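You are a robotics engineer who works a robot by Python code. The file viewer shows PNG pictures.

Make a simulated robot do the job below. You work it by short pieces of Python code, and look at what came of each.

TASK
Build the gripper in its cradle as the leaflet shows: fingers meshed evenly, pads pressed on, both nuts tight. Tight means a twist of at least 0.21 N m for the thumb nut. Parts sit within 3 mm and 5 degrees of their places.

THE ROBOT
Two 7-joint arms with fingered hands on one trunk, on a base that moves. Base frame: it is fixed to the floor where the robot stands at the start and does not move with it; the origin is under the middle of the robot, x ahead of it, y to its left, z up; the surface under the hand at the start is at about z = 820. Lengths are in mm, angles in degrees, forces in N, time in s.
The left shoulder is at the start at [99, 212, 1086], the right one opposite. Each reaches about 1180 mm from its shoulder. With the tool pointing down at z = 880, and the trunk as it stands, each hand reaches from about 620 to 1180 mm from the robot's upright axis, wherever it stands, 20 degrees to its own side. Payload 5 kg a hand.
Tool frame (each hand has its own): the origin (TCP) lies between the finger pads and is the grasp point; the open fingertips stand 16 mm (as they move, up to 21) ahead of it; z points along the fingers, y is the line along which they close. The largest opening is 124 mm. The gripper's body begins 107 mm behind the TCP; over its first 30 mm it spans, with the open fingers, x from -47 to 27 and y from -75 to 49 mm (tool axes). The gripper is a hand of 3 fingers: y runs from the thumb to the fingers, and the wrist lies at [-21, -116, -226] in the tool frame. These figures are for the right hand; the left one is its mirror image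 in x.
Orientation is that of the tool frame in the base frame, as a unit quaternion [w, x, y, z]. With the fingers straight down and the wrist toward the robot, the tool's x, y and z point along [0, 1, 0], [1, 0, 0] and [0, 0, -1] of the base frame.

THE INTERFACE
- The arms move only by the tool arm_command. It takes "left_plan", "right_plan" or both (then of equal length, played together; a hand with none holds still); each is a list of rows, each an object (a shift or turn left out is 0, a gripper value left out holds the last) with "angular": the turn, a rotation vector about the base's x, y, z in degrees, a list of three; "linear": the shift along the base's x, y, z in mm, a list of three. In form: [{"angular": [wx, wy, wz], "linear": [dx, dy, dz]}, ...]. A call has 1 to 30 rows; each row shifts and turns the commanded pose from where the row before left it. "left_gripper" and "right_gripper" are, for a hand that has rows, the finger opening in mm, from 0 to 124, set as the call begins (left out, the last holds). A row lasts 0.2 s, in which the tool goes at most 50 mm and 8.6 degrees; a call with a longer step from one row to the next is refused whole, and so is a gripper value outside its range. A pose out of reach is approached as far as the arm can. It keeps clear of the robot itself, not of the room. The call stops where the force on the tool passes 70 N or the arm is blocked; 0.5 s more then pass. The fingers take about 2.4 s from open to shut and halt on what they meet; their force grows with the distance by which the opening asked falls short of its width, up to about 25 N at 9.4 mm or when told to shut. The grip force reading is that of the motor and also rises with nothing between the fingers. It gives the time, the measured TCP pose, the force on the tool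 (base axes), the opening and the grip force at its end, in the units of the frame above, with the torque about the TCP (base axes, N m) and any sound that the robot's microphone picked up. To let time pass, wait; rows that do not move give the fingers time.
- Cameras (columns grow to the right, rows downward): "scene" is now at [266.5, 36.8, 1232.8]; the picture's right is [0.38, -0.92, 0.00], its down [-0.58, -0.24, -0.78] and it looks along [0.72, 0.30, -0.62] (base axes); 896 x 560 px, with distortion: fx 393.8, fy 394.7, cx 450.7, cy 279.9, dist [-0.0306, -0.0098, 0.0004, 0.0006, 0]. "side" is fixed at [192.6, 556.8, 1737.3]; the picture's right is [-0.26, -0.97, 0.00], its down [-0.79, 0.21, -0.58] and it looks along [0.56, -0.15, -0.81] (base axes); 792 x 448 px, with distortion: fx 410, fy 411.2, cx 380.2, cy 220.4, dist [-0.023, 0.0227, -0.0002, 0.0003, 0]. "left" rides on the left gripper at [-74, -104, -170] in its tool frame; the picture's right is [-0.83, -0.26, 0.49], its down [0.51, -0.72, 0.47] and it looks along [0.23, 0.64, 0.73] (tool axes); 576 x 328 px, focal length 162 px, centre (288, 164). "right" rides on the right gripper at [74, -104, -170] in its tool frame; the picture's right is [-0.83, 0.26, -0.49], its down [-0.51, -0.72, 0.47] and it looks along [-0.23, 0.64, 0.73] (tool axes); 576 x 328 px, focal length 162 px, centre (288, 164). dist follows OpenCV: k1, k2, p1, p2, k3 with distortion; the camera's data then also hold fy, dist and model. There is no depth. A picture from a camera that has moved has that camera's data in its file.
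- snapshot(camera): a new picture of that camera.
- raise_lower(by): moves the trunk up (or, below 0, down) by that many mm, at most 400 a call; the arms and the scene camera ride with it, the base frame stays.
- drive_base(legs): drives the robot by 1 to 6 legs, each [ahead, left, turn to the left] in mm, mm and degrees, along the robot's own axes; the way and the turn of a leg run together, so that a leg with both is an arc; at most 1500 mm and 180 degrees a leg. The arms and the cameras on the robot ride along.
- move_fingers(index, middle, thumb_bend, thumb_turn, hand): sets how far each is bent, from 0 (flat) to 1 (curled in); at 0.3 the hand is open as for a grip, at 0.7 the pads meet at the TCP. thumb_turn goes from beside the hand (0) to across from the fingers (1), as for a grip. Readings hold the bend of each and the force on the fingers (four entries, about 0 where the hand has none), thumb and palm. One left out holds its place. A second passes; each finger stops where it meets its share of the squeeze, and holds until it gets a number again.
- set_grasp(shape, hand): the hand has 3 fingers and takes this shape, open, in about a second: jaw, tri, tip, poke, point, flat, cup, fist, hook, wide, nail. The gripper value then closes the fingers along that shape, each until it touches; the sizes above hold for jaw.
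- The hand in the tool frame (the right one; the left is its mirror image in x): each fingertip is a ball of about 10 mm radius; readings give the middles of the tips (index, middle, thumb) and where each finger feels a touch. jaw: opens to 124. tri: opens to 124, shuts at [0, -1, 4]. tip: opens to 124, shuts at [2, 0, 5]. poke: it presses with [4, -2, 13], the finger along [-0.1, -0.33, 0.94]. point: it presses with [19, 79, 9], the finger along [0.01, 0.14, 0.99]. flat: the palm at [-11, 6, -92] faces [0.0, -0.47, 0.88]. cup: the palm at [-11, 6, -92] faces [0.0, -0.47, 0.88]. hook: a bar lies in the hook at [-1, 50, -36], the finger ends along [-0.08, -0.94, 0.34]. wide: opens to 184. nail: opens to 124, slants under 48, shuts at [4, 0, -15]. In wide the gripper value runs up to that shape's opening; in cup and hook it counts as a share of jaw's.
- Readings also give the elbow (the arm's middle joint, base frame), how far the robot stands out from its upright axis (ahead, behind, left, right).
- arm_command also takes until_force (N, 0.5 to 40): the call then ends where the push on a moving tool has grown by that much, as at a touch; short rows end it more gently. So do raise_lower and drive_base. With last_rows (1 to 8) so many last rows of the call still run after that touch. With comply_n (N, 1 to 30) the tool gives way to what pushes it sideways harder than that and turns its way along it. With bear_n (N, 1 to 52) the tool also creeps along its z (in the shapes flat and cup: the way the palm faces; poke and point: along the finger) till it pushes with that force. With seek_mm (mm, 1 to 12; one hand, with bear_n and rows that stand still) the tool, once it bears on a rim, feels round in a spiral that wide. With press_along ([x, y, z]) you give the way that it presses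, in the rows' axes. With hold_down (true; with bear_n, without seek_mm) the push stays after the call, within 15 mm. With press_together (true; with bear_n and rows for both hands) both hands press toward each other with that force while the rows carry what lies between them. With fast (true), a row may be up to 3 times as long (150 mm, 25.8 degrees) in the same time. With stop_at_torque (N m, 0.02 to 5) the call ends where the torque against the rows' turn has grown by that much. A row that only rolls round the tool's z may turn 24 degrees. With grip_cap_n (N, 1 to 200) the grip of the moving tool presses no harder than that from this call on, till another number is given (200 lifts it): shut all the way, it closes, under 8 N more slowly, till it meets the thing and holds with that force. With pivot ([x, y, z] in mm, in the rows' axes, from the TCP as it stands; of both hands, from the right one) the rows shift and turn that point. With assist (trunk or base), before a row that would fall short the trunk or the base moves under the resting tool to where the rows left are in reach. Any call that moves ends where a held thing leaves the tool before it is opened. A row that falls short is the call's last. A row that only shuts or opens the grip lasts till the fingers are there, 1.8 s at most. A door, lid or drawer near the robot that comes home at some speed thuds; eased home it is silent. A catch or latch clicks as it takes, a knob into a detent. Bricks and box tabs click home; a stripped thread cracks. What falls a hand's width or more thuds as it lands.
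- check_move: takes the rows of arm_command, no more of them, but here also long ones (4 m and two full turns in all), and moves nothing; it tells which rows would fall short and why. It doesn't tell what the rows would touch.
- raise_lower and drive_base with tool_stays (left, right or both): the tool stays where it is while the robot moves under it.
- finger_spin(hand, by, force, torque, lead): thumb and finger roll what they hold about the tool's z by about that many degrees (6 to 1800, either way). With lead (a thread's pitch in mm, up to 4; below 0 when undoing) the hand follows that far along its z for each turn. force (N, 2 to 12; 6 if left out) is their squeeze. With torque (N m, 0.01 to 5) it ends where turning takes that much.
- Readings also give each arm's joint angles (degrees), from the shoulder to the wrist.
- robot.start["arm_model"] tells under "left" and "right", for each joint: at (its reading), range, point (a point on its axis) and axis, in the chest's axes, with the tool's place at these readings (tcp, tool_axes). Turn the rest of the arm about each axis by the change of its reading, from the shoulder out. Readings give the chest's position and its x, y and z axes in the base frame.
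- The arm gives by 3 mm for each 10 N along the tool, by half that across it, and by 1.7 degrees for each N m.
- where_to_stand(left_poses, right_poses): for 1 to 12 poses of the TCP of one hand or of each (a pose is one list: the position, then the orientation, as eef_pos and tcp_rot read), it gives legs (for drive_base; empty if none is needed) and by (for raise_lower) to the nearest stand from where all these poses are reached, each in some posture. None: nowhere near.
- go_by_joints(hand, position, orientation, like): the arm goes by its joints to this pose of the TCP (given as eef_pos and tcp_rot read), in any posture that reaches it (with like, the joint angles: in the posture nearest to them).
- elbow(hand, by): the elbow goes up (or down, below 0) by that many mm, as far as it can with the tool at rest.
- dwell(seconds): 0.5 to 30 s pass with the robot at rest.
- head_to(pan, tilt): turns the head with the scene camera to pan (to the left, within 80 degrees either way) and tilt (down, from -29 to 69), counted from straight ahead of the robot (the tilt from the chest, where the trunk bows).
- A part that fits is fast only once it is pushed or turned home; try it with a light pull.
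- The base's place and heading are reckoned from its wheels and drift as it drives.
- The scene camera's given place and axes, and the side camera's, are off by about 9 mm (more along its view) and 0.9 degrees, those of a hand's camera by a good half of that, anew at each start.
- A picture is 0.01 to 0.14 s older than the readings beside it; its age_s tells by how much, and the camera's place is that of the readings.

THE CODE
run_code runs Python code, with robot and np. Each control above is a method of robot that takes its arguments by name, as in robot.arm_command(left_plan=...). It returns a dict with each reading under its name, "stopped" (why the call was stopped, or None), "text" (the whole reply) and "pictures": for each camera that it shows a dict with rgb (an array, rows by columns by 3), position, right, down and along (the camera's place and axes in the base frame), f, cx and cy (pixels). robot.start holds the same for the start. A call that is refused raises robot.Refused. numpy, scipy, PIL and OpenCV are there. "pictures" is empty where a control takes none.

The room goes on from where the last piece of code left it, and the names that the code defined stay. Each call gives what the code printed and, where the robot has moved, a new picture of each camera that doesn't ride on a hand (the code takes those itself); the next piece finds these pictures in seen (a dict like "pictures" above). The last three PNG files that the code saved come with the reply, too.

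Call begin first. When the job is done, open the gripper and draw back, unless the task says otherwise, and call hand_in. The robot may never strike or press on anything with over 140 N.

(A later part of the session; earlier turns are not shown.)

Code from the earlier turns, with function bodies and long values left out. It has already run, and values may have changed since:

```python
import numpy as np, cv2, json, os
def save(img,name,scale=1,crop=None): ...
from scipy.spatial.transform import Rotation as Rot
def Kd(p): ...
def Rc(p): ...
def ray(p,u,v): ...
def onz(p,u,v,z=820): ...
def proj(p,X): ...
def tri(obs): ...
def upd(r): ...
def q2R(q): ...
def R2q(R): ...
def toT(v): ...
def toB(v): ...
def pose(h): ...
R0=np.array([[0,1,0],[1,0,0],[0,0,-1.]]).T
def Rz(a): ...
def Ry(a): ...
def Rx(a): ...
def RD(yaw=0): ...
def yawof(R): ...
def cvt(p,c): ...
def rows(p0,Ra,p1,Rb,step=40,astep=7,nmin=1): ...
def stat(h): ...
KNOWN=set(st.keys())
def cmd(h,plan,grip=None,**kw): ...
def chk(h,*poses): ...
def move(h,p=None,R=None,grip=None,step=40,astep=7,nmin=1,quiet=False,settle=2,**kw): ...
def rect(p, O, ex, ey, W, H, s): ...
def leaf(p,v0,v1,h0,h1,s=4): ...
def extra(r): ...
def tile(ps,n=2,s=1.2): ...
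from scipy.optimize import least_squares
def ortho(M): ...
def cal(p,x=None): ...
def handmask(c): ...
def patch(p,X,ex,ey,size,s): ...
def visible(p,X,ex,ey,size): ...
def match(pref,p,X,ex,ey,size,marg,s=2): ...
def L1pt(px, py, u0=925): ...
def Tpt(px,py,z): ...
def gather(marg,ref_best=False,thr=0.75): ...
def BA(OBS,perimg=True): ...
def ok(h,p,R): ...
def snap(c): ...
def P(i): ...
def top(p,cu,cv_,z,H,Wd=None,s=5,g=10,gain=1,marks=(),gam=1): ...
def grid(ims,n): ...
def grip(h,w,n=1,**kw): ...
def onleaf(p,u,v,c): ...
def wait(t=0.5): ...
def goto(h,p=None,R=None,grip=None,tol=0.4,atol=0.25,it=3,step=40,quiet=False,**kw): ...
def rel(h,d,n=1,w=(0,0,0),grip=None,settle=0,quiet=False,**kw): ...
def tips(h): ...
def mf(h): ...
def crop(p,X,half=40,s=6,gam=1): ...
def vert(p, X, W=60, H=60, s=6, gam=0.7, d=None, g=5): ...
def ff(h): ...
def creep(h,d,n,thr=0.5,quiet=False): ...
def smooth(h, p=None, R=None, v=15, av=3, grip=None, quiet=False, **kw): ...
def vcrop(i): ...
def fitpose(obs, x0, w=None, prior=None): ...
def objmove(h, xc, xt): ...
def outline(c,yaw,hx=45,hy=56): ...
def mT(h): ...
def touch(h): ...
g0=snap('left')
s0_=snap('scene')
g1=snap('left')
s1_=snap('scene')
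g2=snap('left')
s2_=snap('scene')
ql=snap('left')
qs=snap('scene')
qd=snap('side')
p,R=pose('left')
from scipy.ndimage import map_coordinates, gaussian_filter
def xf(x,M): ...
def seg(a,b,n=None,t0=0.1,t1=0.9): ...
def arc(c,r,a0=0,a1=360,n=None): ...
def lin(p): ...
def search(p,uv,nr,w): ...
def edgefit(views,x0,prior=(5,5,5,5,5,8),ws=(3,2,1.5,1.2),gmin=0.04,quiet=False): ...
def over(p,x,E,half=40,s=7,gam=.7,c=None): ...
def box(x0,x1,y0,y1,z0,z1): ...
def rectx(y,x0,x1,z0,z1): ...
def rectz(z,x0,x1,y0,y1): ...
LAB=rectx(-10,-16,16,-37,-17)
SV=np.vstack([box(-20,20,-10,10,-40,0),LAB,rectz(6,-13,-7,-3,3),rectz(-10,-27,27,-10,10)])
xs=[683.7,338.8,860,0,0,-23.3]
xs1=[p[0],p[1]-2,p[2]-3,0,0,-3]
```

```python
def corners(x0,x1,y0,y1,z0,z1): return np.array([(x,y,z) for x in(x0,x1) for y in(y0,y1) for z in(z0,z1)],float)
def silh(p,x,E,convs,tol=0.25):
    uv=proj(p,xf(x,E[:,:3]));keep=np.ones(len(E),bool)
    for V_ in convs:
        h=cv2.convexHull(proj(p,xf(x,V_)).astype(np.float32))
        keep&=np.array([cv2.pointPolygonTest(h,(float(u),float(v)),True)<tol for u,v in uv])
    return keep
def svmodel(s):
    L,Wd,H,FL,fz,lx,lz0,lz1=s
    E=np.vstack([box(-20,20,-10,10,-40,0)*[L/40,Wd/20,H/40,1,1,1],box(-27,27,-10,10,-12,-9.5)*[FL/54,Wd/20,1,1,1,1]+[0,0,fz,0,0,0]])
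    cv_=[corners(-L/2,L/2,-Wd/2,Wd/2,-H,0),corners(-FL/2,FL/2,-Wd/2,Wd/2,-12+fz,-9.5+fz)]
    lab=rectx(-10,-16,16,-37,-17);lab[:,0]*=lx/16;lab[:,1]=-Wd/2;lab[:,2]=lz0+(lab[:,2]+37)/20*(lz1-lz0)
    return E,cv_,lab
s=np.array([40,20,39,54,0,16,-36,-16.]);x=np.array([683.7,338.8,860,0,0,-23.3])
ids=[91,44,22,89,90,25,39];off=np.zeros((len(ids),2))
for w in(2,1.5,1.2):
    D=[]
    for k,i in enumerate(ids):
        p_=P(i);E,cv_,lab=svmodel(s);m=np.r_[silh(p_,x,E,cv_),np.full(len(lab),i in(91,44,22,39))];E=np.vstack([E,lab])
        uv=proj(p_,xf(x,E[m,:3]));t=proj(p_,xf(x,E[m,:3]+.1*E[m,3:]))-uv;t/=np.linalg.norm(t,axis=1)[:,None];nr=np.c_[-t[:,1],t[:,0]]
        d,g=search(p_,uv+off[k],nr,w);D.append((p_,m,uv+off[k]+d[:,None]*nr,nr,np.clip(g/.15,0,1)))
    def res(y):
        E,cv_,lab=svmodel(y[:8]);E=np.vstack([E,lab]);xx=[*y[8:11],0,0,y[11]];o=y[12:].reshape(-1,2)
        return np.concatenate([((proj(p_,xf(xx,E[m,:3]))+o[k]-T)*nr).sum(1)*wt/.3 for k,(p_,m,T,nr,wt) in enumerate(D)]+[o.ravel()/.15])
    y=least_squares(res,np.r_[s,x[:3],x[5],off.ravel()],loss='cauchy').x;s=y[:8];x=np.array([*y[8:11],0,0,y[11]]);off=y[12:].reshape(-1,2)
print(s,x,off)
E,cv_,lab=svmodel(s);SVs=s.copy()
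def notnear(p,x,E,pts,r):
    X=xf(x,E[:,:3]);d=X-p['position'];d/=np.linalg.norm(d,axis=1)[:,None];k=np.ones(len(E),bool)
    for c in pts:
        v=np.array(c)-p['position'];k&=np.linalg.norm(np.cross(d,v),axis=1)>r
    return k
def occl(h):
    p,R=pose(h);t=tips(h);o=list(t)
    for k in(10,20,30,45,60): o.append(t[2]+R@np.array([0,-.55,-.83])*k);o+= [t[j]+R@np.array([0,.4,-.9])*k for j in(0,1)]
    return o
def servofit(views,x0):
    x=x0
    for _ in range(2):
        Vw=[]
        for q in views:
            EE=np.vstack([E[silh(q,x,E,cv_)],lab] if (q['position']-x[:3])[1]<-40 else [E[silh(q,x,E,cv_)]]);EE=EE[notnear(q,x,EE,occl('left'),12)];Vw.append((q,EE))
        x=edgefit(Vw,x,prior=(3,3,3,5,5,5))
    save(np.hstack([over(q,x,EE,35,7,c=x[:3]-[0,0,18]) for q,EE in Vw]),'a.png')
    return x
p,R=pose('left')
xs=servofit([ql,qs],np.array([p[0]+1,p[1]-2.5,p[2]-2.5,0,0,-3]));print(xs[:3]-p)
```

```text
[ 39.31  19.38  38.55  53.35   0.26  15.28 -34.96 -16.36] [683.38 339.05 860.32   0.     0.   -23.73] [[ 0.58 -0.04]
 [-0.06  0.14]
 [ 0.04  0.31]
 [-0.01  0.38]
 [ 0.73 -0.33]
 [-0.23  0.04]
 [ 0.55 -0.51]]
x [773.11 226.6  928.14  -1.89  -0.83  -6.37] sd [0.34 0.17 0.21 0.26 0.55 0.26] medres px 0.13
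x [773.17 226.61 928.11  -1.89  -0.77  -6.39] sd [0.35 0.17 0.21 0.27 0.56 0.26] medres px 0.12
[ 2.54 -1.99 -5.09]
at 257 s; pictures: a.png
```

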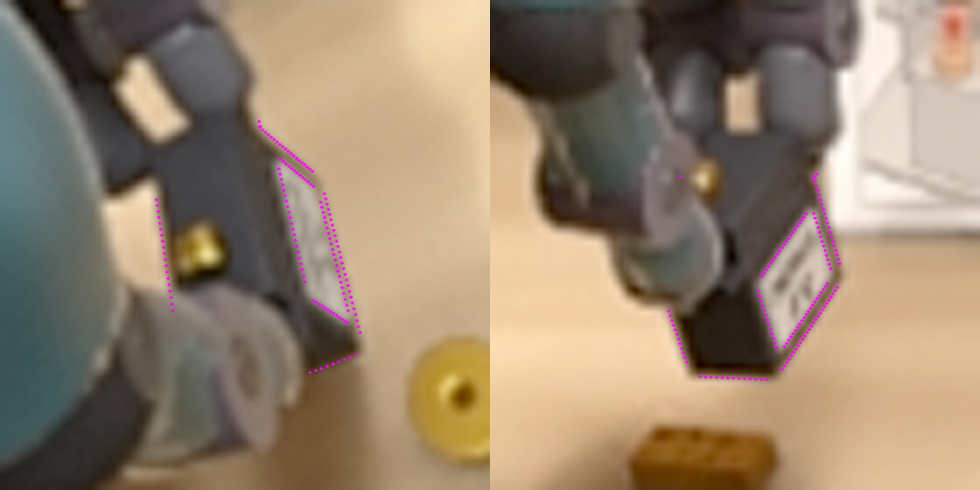

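```python
p1,R1=objmove('left',xs,[799.2,103.2,960,0,0,0.4])
smooth('left',[775,215,p1[2]],v=10,quiet=True)
smooth('left',p1,R1,v=12)
smooth('left',p1-[0,0,47],R1,v=8)
goto('left',p1-[0,0,47],R1,it=1);wait(1)
ql=snap('left');qs=snap('scene')
p,R=pose('left')
xs=servofit([ql,qs],np.r_[np.array([799.2,103.2,913])+p-(p1-[0,0,47]),0,0,0.4]);print(xs[:3]-p,'bottom',xf(xs,[[0,0,-39]]))
save(np.hstack([top(q,799,100,863.5,70,70,9,gam=.7,marks=outline([799.2,103.2],.4,20.5,10.5)) for q in(ql,qs)]),'b.png')
```

```text
>> left_touch: [[-11.9, 22.3, 6.1], [5.3, 22.8, 4.4], [0.4, -19.3, 5.2]]
   >> left_touch: [[-11.8, 22.1, 5.9], [5.3, 23.0, 5.3], [0.3, -19.7, 4.4]]
left p [796.48 104.65 966.3 ] yaw 6.6 tilt 2.4 F [ 0.39  0.16 -0.6 ] T [ 0.04 -0.07 -0.01] w 31.3 g 10.8 ff [8.8, 2.7, 0.0, 0.0, 10.2, 0.0] stop None
   >> left_touch: [[-12.0, 22.2, 5.6], [4.8, 22.8, 5.0], [-0.1, -19.1, 5.1]]
left p [795.99 105.29 918.8 ] yaw 7.0 tilt 2.7 F [ 0.83 -0.35 -0.1 ] T [-0.01  0.02 -0.01] w 31.3 g 9.5 ff [8.8, 2.5, 0.1, 0.0, 10.2, 0.1] stop None
   >> left_touch: [[-12.2, 21.3, 6.1], [5.6, 23.0, 4.8], [0.2, -19.0, 5.3]]
left p [796.5  103.67 917.7 ] yaw 6.8 tilt 2.6 F [-0.23 -0.55 -0.8 ] T [-0.03  0.   -0.04] w 31.3 g 9.8 ff [8.8, 2.5, 0.0, 0.0, 10.2, 0.1] stop None
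   >> left_touch: [[-12.2, 22.0, 6.4], [5.2, 22.5, 4.5], [0.1, -18.9, 4.6]]
x [801.51 102.5  912.1    0.42  -0.41  -0.48] sd [0.56 0.21 0.36 0.35 1.02 0.24] medres px 0.23
x [802.06 102.57 911.93   0.34   0.61  -0.47] sd [0.59 0.21 0.35 0.35 1.08 0.24] medres px 0.21
[ 5.47 -1.06 -5.57] bottom [[801.65 102.8  872.94]]
at 267 s; pictures: scene, side, a.png, b.png
```

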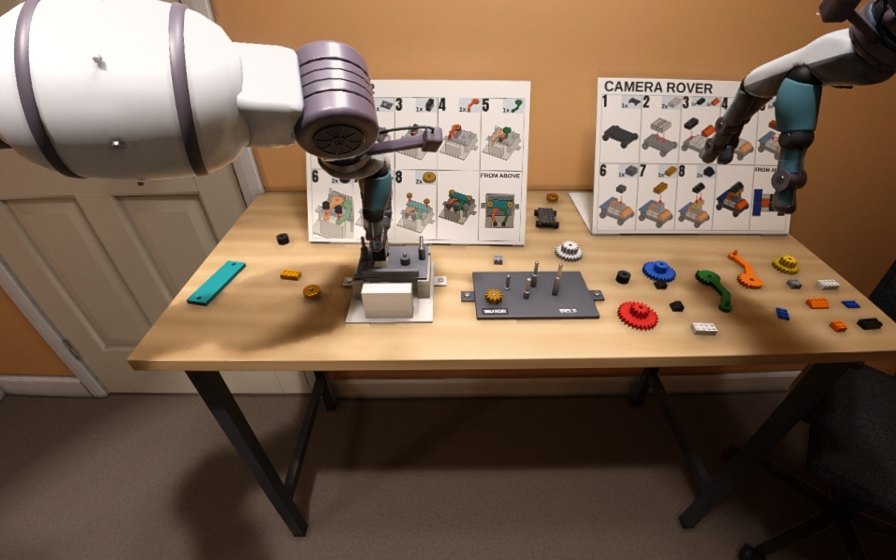

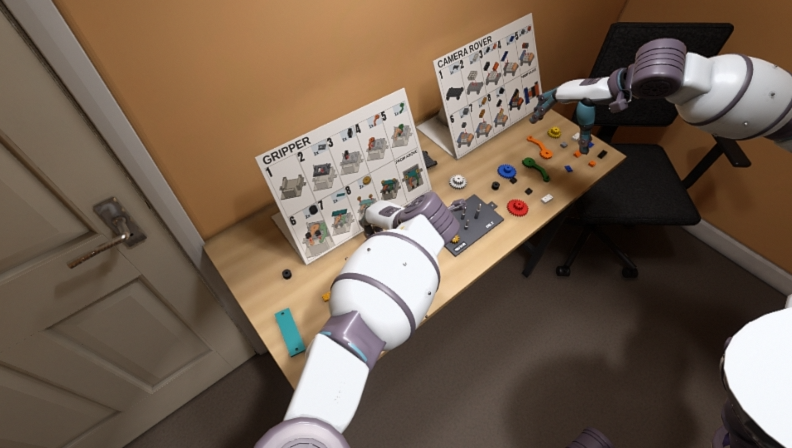

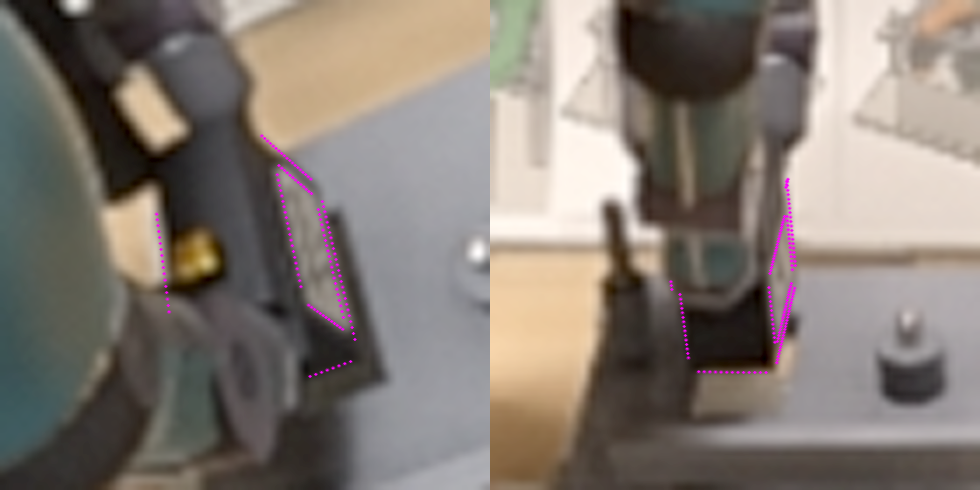

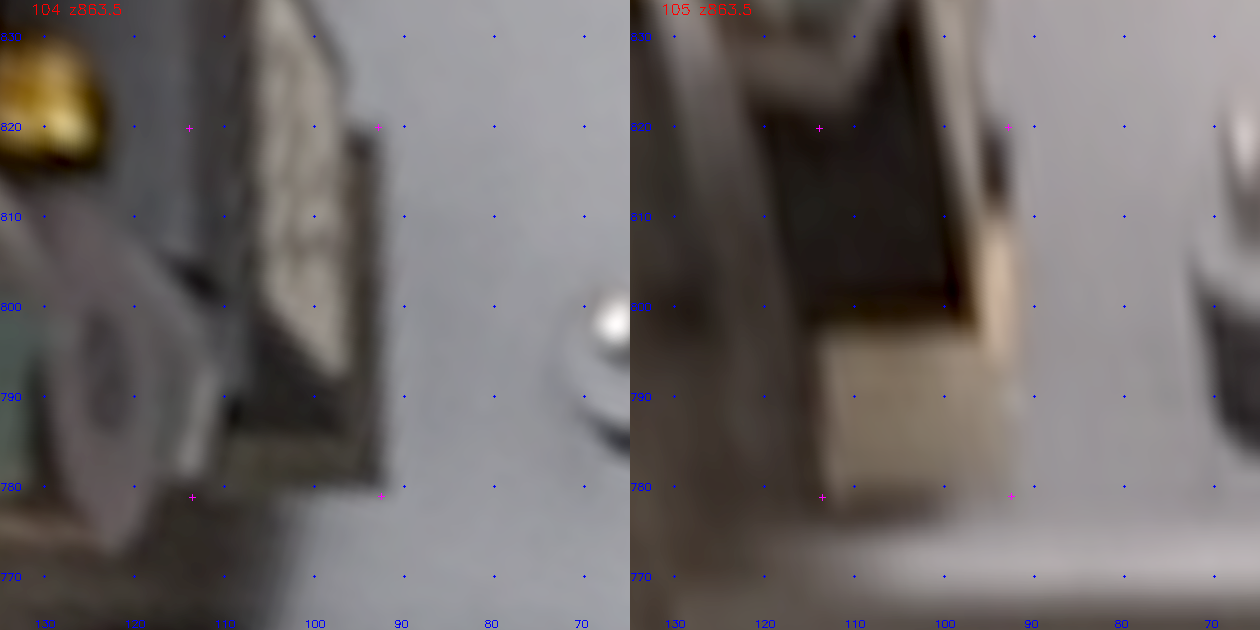

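```python
def extra(r):
    for l in r['text'].split('\n'):
        if l.split(':')[0] not in KNOWN and 'joints allow' not in l and 'mean force' not in l and (SHOWT or '_touch' not in l): print('   >>',l)
SHOWT=False
p,R=pose('left');tgt=p+[-1.5,0.4,0];Rt=Rz(0.8)@R
def down(h,tgt,Rt,z1,dz=1.0,fmax=2.0,gain=0.5):
    # step down, steering xy to tgt
    while True:
        p,R=pose(h)
        if p[2]<=z1: break
        e=np.clip((np.array(tgt)-p)*gain,-1,1);e[2]=-dz
        w=np.degrees(Rot.from_matrix(Rt@R.T).as_rotvec())*0.3
        rel(h,e,1,w=w,settle=3,quiet=True);f=mf(h);print(pose(h)[0],'yaw %.1f'%yawof(pose(h)[1]),f,mT(h))
        if f[2]>fmax or np.hypot(f[0],f[1])>5: break
goto('left',tgt-[0,0,6],Rt,step=3,it=2)
down('left',tgt,Rt,p[2]-18)
ql=snap('left');qs=snap('scene')
save(np.hstack([crop(q,[799,103,880],40,7,.7) for q in(ql,qs)]),'a.png')
```

```text
left p [796.33 103.52 913.1 ] yaw 7.6 tilt 2.6 F [ 1.05  0.43 -0.3 ] T [-0.02 -0.04  0.  ] w 31.8 g 10.0 ff [8.6, 2.7, 0.0, 0.0, 10.3, 0.0] stop None
[795.1  104.47 912.  ] yaw 7.6 [-0.03  0.06 -0.56] [0.02 0.03 0.02]
[795.51 104.41 909.9 ] yaw 7.6 [ 0.08 -0.07 -0.89] [-0.03 -0.01 -0.02]
[795.03 104.28 909.3 ] yaw 7.6 [ 0.44  0.23 -0.11] [-0.01 -0.03  0.04]
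[796.83 104.18 908.3 ] yaw 7.6 [ 0.1   0.28 -0.48] [ 0.03 -0.01 -0.02]
[793.91 102.91 908.1 ] yaw 7.6 [-0.47 -0.38 -0.23] [0.   0.01 0.  ]
[793.96 103.54 908.1 ] yaw 7.6 [0.13 0.06 1.7 ] [-0.05  0.01 -0.02]
[794.87 103.91 907.3 ] yaw 7.7 [-0.28 -0.05  3.9 ] [-0.01  0.09  0.01]
at 276 s; pictures: scene, side, a.png
```

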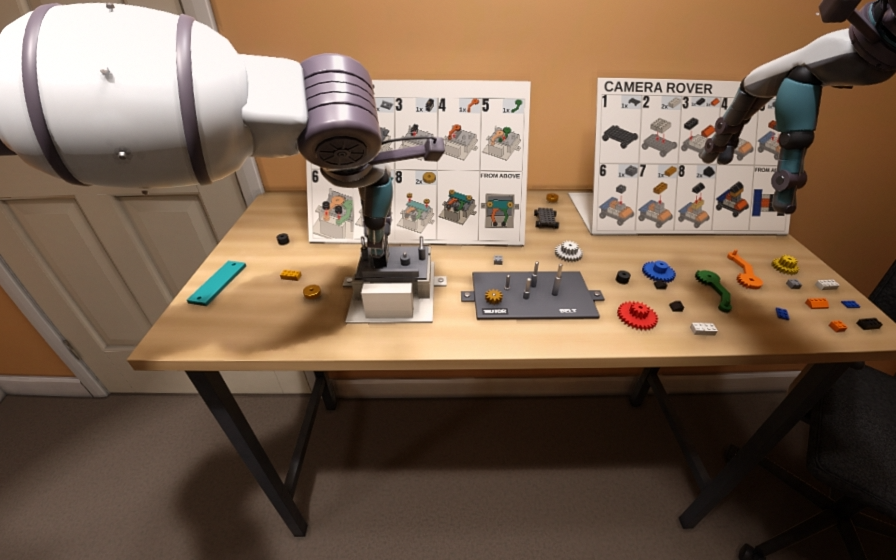

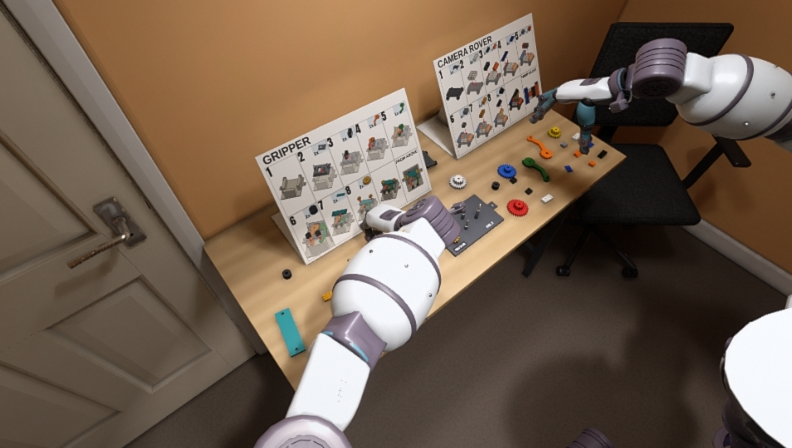

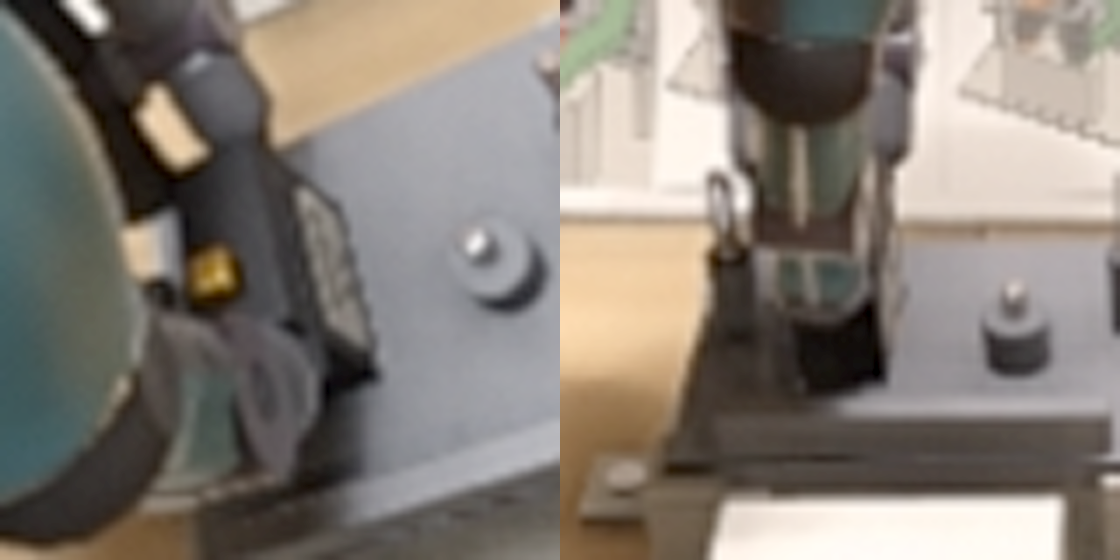

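```python
def wrench(h,n=6):
    Fs=[];Ts=[]
    for i in range(n):
        wait(0.5);Fs.append(mf(h));Ts.append(mT(h))
    F_=np.mean(Fs,0);T_=np.mean(Ts,0);print('F',F_,'T(Nmm)',T_*1000,'p',pose(h)[0]);return F_,T_
wrench('left',8)
ql=snap('left');qs=snap('scene')
save(np.hstack([top(q,799,100,863.5,70,70,9,gam=.6,marks=outline([799.2,103.2],.4,20.5,10.5)) for q in(ql,qs)]),'b.png')
xs=servofit([ql,qs],np.r_[800,103.2,902.5,0,0,0.4]);print(xs[:3]-pose('left')[0],'bottom',xf(xs,[[0,0,-39]]))
```

```text
F [-0.48 -0.    3.94] T(Nmm) [-20.31  74.8    3.75] p [794.93 103.78 907.4 ]
x [799.58 103.63 901.72  -2.14   0.89   0.45] sd [0.52 0.24 0.41 0.34 0.94 0.25] medres px 0.20
x [799.64 103.64 901.69  -2.14   0.96   0.45] sd [0.52 0.24 0.41 0.34 0.93 0.25] medres px 0.20
[ 4.71 -0.14 -5.71] bottom [[798.99 102.18 862.72]]
at 280 s; pictures: scene, side, b.png, a.png
```

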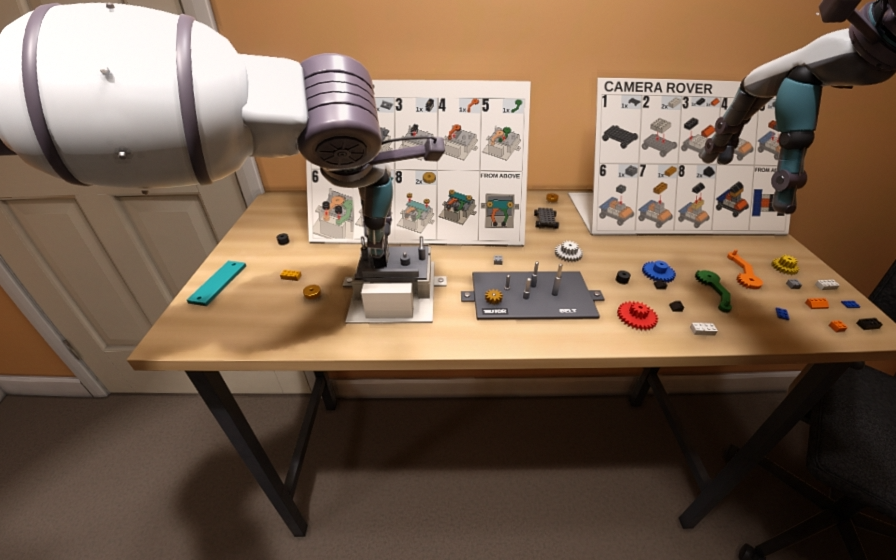

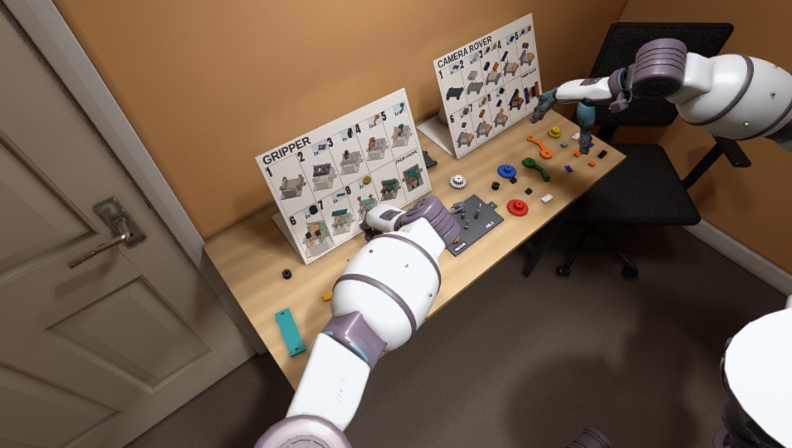

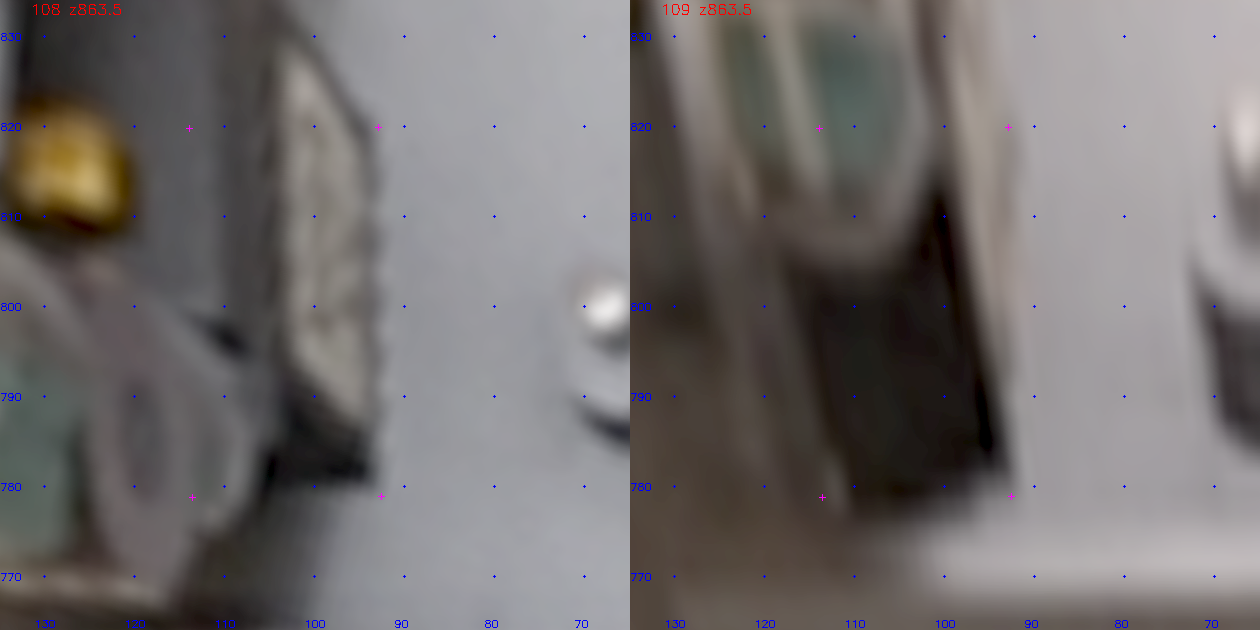

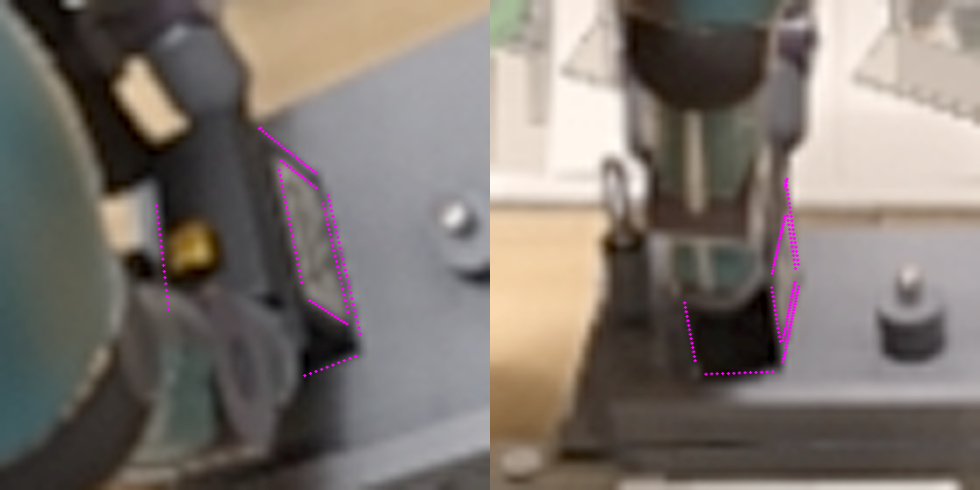

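```python
rel('left',[0.4,0.6,0.4],settle=3,quiet=True);print(pose('left')[0],mf('left'),mT('left'))
for i in range(4):
    rel('left',[0.3,0.5,-0.2],settle=3,quiet=True);print(pose('left')[0],mf('left'),mT('left'))
    if mf('left')[2]<0.8: break
ql=snap('left');qs=snap('scene')
save(np.hstack([top(q,799,100,863.5,70,70,9,gam=.6,marks=outline([799.2,103.2],.4,20.5,10.5)) for q in(ql,qs)]),'b.png')
```

```text
[796.46 105.64 905.4 ] [-0.16 -0.45 -0.44] [-0.02 -0.02 -0.02]
[796.06 105.48 906.1 ] [-0.35 -0.29 -0.41] [-0.02 -0.   -0.01]
at 282 s; pictures: scene, side, b.png
```

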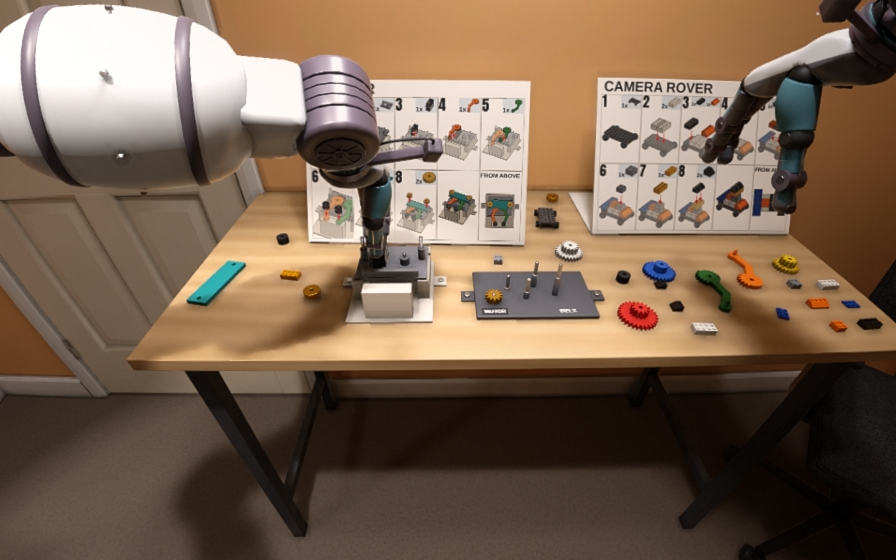

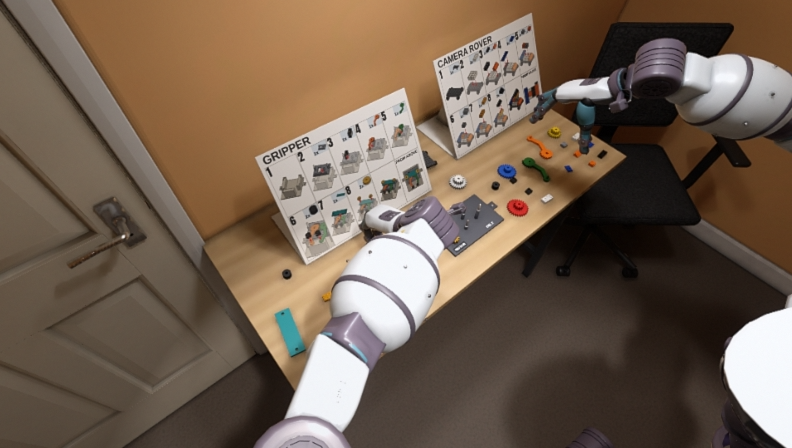

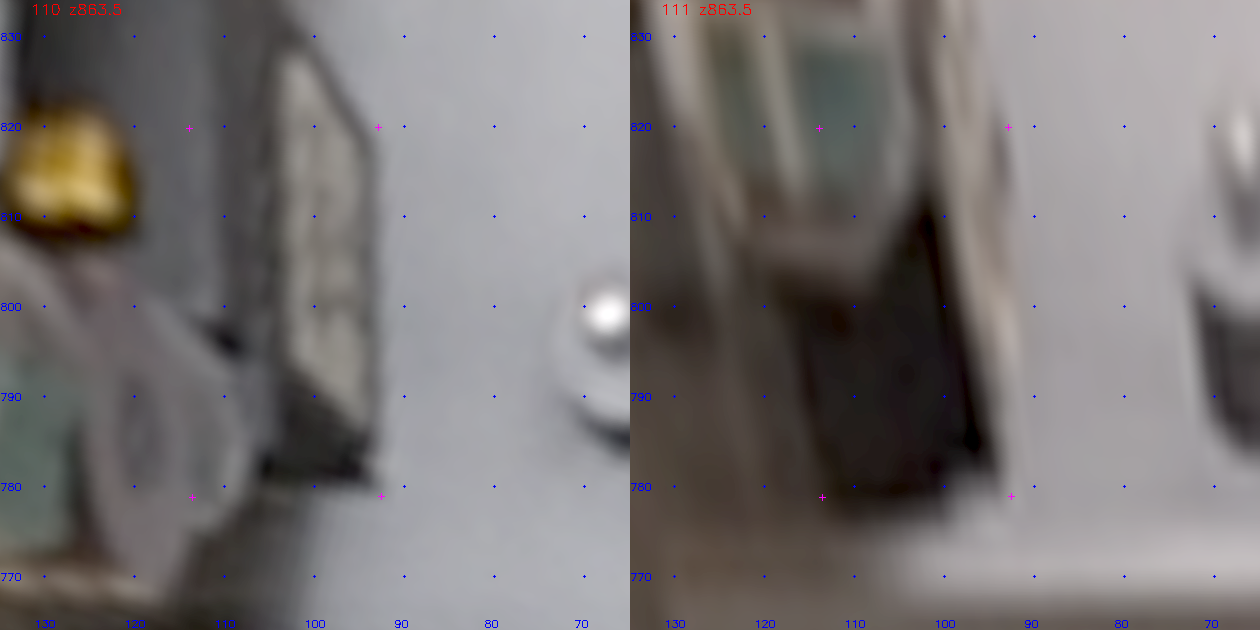

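```python
tgt=np.array([795.7,104.8,0]);Rt=pose('left')[1]
down('left',tgt,Rt,880,dz=2.0,fmax=2.5,gain=0.3)
print(ff('left'),touch('left'))
ql=snap('left');qs=snap('scene')
save(np.hstack([crop(q,[799,103,880],40,7,.7) for q in(ql,qs)]),'a.png')
```

```text
[796.33 106.12 904.6 ] yaw 7.7 [-0.12 -0.69 -0.45] [ 0.02 -0.01 -0.02]
[795.86 103.94 902.3 ] yaw 7.7 [ 0.22 -0.01 -0.23] [0.02 0.   0.01]
[796.03 104.62 901.4 ] yaw 7.7 [ 0.13 -0.25 -0.49] [ 0.01  0.02 -0.01]
[794.53 106.22 898.3 ] yaw 7.7 [ 0.25 -0.45 -0.51] [-0.04  0.02  0.01]
[795.98 104.75 895.7 ] yaw 7.7 [ 0.2  -0.01 -0.57] [-0.01  0.01  0.01]
[795.25 105.6  894.7 ] yaw 7.7 [-0.04  0.11 -0.73] [-0.02 -0.01 -0.01]
[795.96 105.74 892.6 ] yaw 7.6 [-0.12  0.03 -0.45] [-0.01  0.01  0.01]
[795.19 106.49 891.9 ] yaw 7.7 [ 0.11  0.09 -0.34] [-0.01  0.    0.  ]
[795.73 105.18 886.9 ] yaw 7.7 [-0.12  0.29 -0.22] [-0.01  0.    0.  ]
[796.19 104.99 887.4 ] yaw 7.7 [-0.18 -0.04 -0.61] [-0.   -0.01  0.01]
[795.54 105.26 884.2 ] yaw 7.7 [ 0.02 -0.04 -0.35] [0.01 0.02 0.  ]
[796.13 104.58 882.3 ] yaw 7.7 [-0.33 -0.04 -0.3 ] [-0.    0.02  0.  ]
[794.86 105.44 881.2 ] yaw 7.6 [-0.35  0.13  0.74] [ 0.01 -0.02 -0.05]
[794.83 105.12 881.  ] yaw 7.7 [-0.22  0.22  3.47] [0.02 0.12 0.02]
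[ 7.7  1.9  0.1  0.  12.9  0. ] left_touch: [[-12.0, 22.2, 5.9], [5.2, 21.4, 4.4], [-0.8, -20.8, 8.4]]
at 295 s; pictures: scene, side, a.png
```

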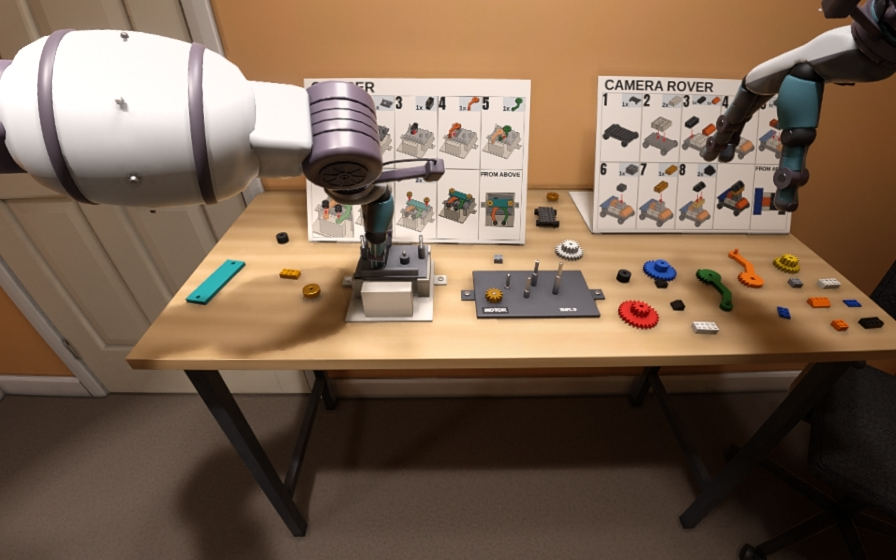

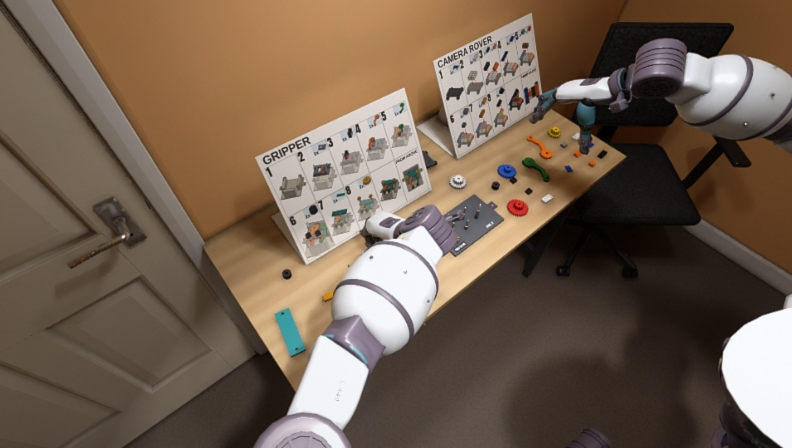

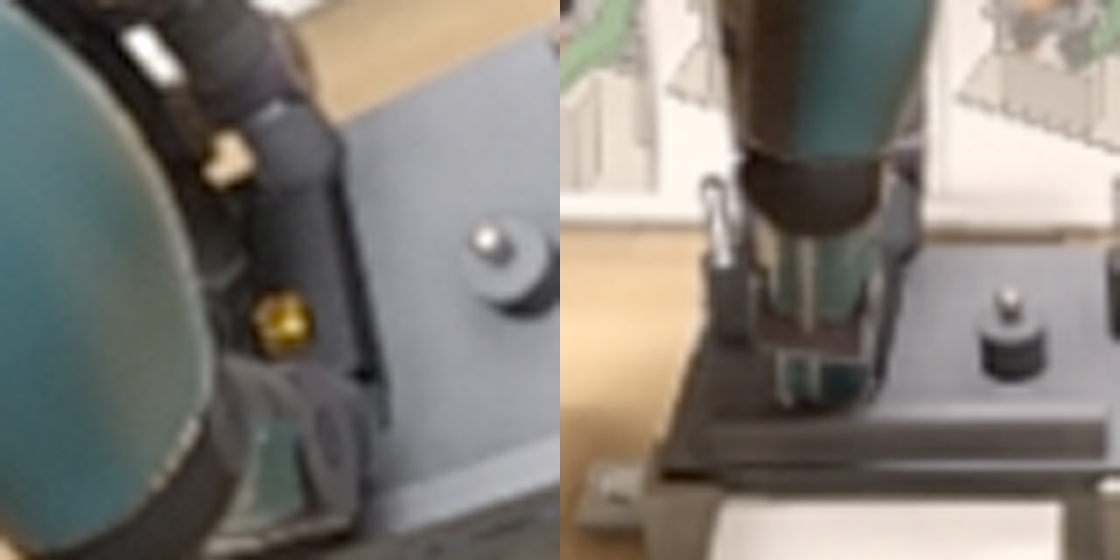

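```python
SHOWT=True
rel('left',[0,0,1.0],settle=2)
grip('left',41,3);stat('left');print(tips('left'))
```

```text
>> left_touch: [[-11.2, 21.4, 6.4], [4.0, 20.9, 5.0], [-0.8, -20.2, 9.4]]
left p [794.83 105.12 881.  ] yaw 7.7 tilt 2.5 F [0.55 0.53 4.  ] T [0.   0.09 0.01] w 29.9 g 10.4 ff [7.7, 1.7, 0.1, 0.0, 12.8, 0.1] stop None
   >> left_touch: [-, -, [1.5, -38.6, 4.1]]
left p [797.66 104.38 881.  ] yaw 7.6 tilt 2.6 F [ 4.33  0.26 -0.1 ] T [0.01 0.01 0.01] w 41.0 g 0.2 ff [0.1, 0.0, 0.0, 0.0, 5.1, 0.1] stop None
[[832.01  96.32 876.46]
 [823.78 121.44 877.15]
 [769.04 102.04 877.16]]
at 298 s; pictures: scene, side
```

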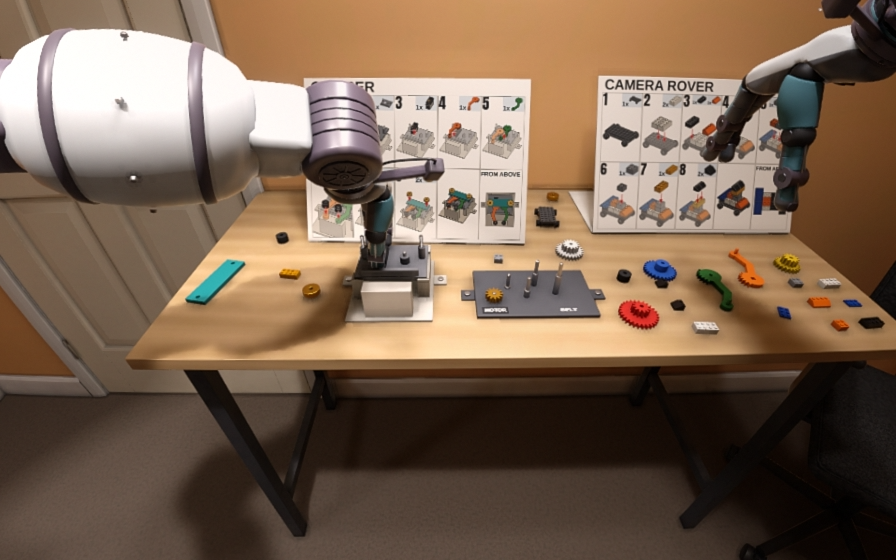

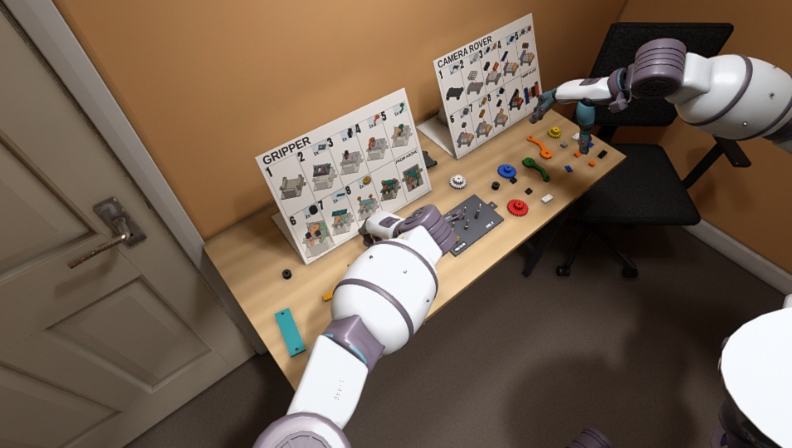

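```python
for i in range(6):
    rel('left',[1.0,0,0.2],settle=2,quiet=True);print(pose('left')[0],ff('left'),mf('left'))
    if mf('left')[0]<0.7: break
for i in range(5):
    rel('left',[-0.1,0,1.5],settle=2,quiet=True);print(pose('left')[0],ff('left'),mf('left'))
    if mf('left')[2]<-1.0: break
```

```text
>> left_touch: [-, -, [0.4, -38.0, 9.7]]
[798.33 102.58 881.8 ] [0.  0.  0.  0.1 8.1 0.1] [4.49 2.16 4.47]
   >> left_touch: [-, -, [0.7, -39.2, 4.5]]
[798.94 104.06 881.6 ] [0.  0.  0.  0.1 8.2 0. ] [4.78 1.47 5.  ]
   >> left_touch: [-, -, [1.7, -39.4, 5.2]]
[799.4  103.87 881.4 ] [0.1 0.  0.  0.  6.1 0. ] [3.14 2.43 4.12]
   >> left_touch: [-, -, [-2.5, -36.8, 12.7]]
[801.16 104.98 880.9 ] [0.  0.1 0.1 0.  6.  0.1] [1.52 1.62 4.55]
   >> left_touch: [-, -, [-2.4, -36.1, 10.4]]
[801.06 104.48 880.8 ] [0.  0.  0.  0.1 4.9 0. ] [0.47 1.56 3.95]
   >> left_touch: [-, -, [-0.1, -26.9, 4.1]]
[799.89 103.99 881.4 ] [0.  0.1 0.1 0.  0.8 0.1] [-0.19  0.67  0.28]
   >> left_touch: [-, -, [-0.9, -21.6, 4.9]]
[799.41 103.11 883.7 ] [0.  0.1 0.  0.  0.9 0.1] [-0.83  0.02 -0.07]
   >> left_touch: [-, -, [0.2, -21.7, 5.6]]
[801.06 103.18 884.6 ] [0.  0.  0.  0.1 0.6 0. ] [-0.38 -0.07 -0.17]
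   >> left_touch: [-, -, [0.5, -21.3, 9.3]]
[799.45 103.2  886.1 ] [0.  0.1 0.1 0.1 0.3 0. ] [-0.64 -0.17  0.07]
[800.79 103.29 886.9 ] [0.  0.  0.  0.  0.1 0.1] [-0.23 -0.22  0.13]
at 307 s; pictures: scene, side
```

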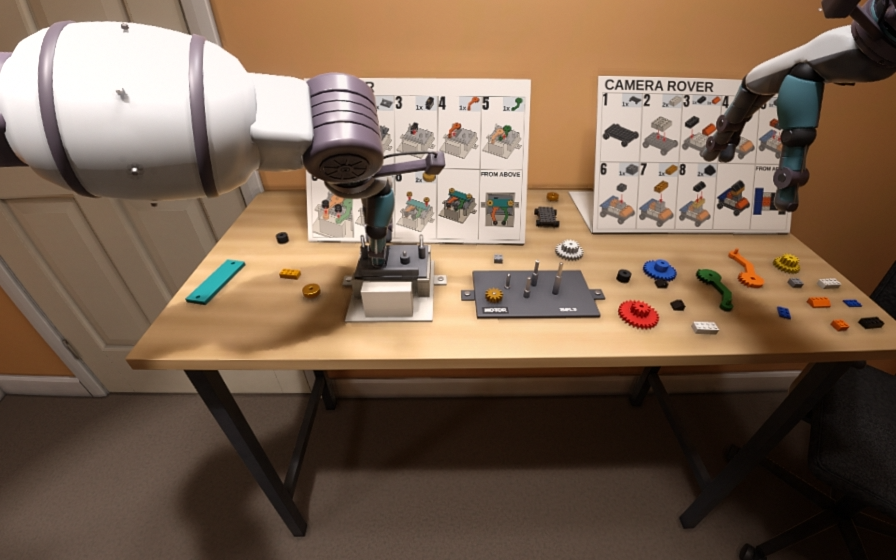

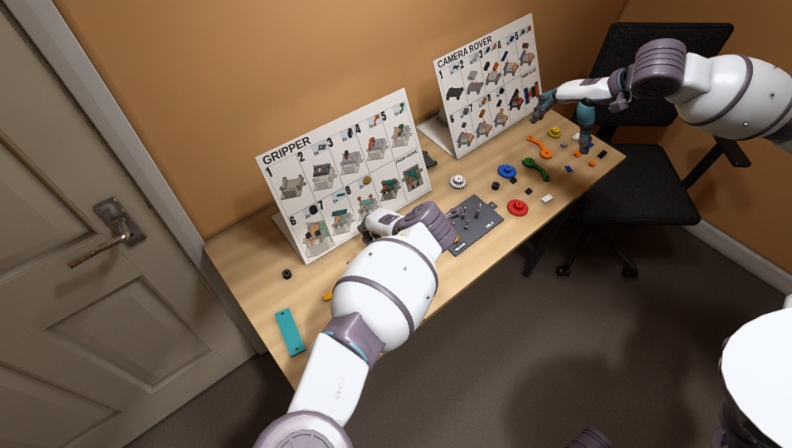

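```python
SHOWT=False
smooth('left',pose('left')[0]+[0,0,60],v=8)
A=[]
for p,R in [([800,200,935],RD(15)),([800,200,930],RD(50))]:
    if ok('left',p,R): goto('left',p,R,it=1);wait(.5);A.append(snap('left'))
goto('left',[720,400,1000],RD(0),it=1)
qs=snap('scene');qd=snap('side')
B=[]
for p,R in [([850,-585,880],RD(-15)),([830,-540,880],RD(-15)),([800,-640,880],RD(-45))]:
    if ok('right',p,R): goto('right',p,R,grip=40,it=1);wait(.5);B.append(snap('right'))
save(grid([top(x,795,82,876,110,130,5,gam=.8) for x in (A[0],A[1],qs,qd)],2),'a.png')
save(grid([top(x,810,-495,827,170,110,4.2) for x in B],3),'b.png')
```

```text
left p [800.34 103.26 949.1 ] yaw 7.7 tilt 2.6 F [ 0.81 -0.66  0.  ] T [-0.01 -0.02  0.03] w 42.1 g 0.1 ff [0.1, 0.1, 0.0, 0.0, 0.1, 0.0] stop None
left p [799.32 202.04 934.1 ] yaw 14.7 tilt 0.3 F [-0.32  0.02  0.1 ] T [ 0.04  0.01 -0.02] w 42.1 g 0.1 ff [0.0, 0.1, 0.0, 0.0, 0.0, 0.0] stop None
left p [800.72 198.1  928.9 ] yaw 50.4 tilt 0.4 F [-0.41  0.06 -0.1 ] T [-0.   -0.01 -0.03] w 42.1 g 0.0 ff [0.0, 0.0, 0.0, 0.1, 0.1, 0.0] stop None
left p [ 721.08  401.53 1002.2 ] yaw -0.0 tilt 0.5 F [-1.13  0.15 -0.3 ] T [-0.   -0.01 -0.03] w 42.1 g 0.1 ff [0.1, 0.0, 0.0, 0.0, 0.1, 0.0] stop None
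right p [ 850.26 -585.3   878.7 ] yaw -14.8 tilt 0.2 F [ 0.71  0.14 -0.3 ] T [ 0.01 -0.03  0.05] w 39.8 g 0.0 ff [0.1, 0.0, 0.0, 0.1, 0.0, 0.1] stop None
right p [ 829.94 -540.44  879.7 ] yaw -14.9 tilt 0.2 F [ 0.04  0.09 -0.1 ] T [ 0.   -0.02 -0.03] w 39.8 g 0.0 ff [0.0, 0.0, 0.1, 0.0, 0.0, 0.1] stop None
right p [ 800.25 -638.57  879.3 ] yaw -45.3 tilt 0.5 F [-0.02  0.22  0.8 ] T [-0.04  0.04  0.02] w 39.8 g 0.0 ff [0.2, 0.0, 0.0, 0.1, 0.1, 0.1] stop None
at 323 s; pictures: scene, side, a.png, b.png
```

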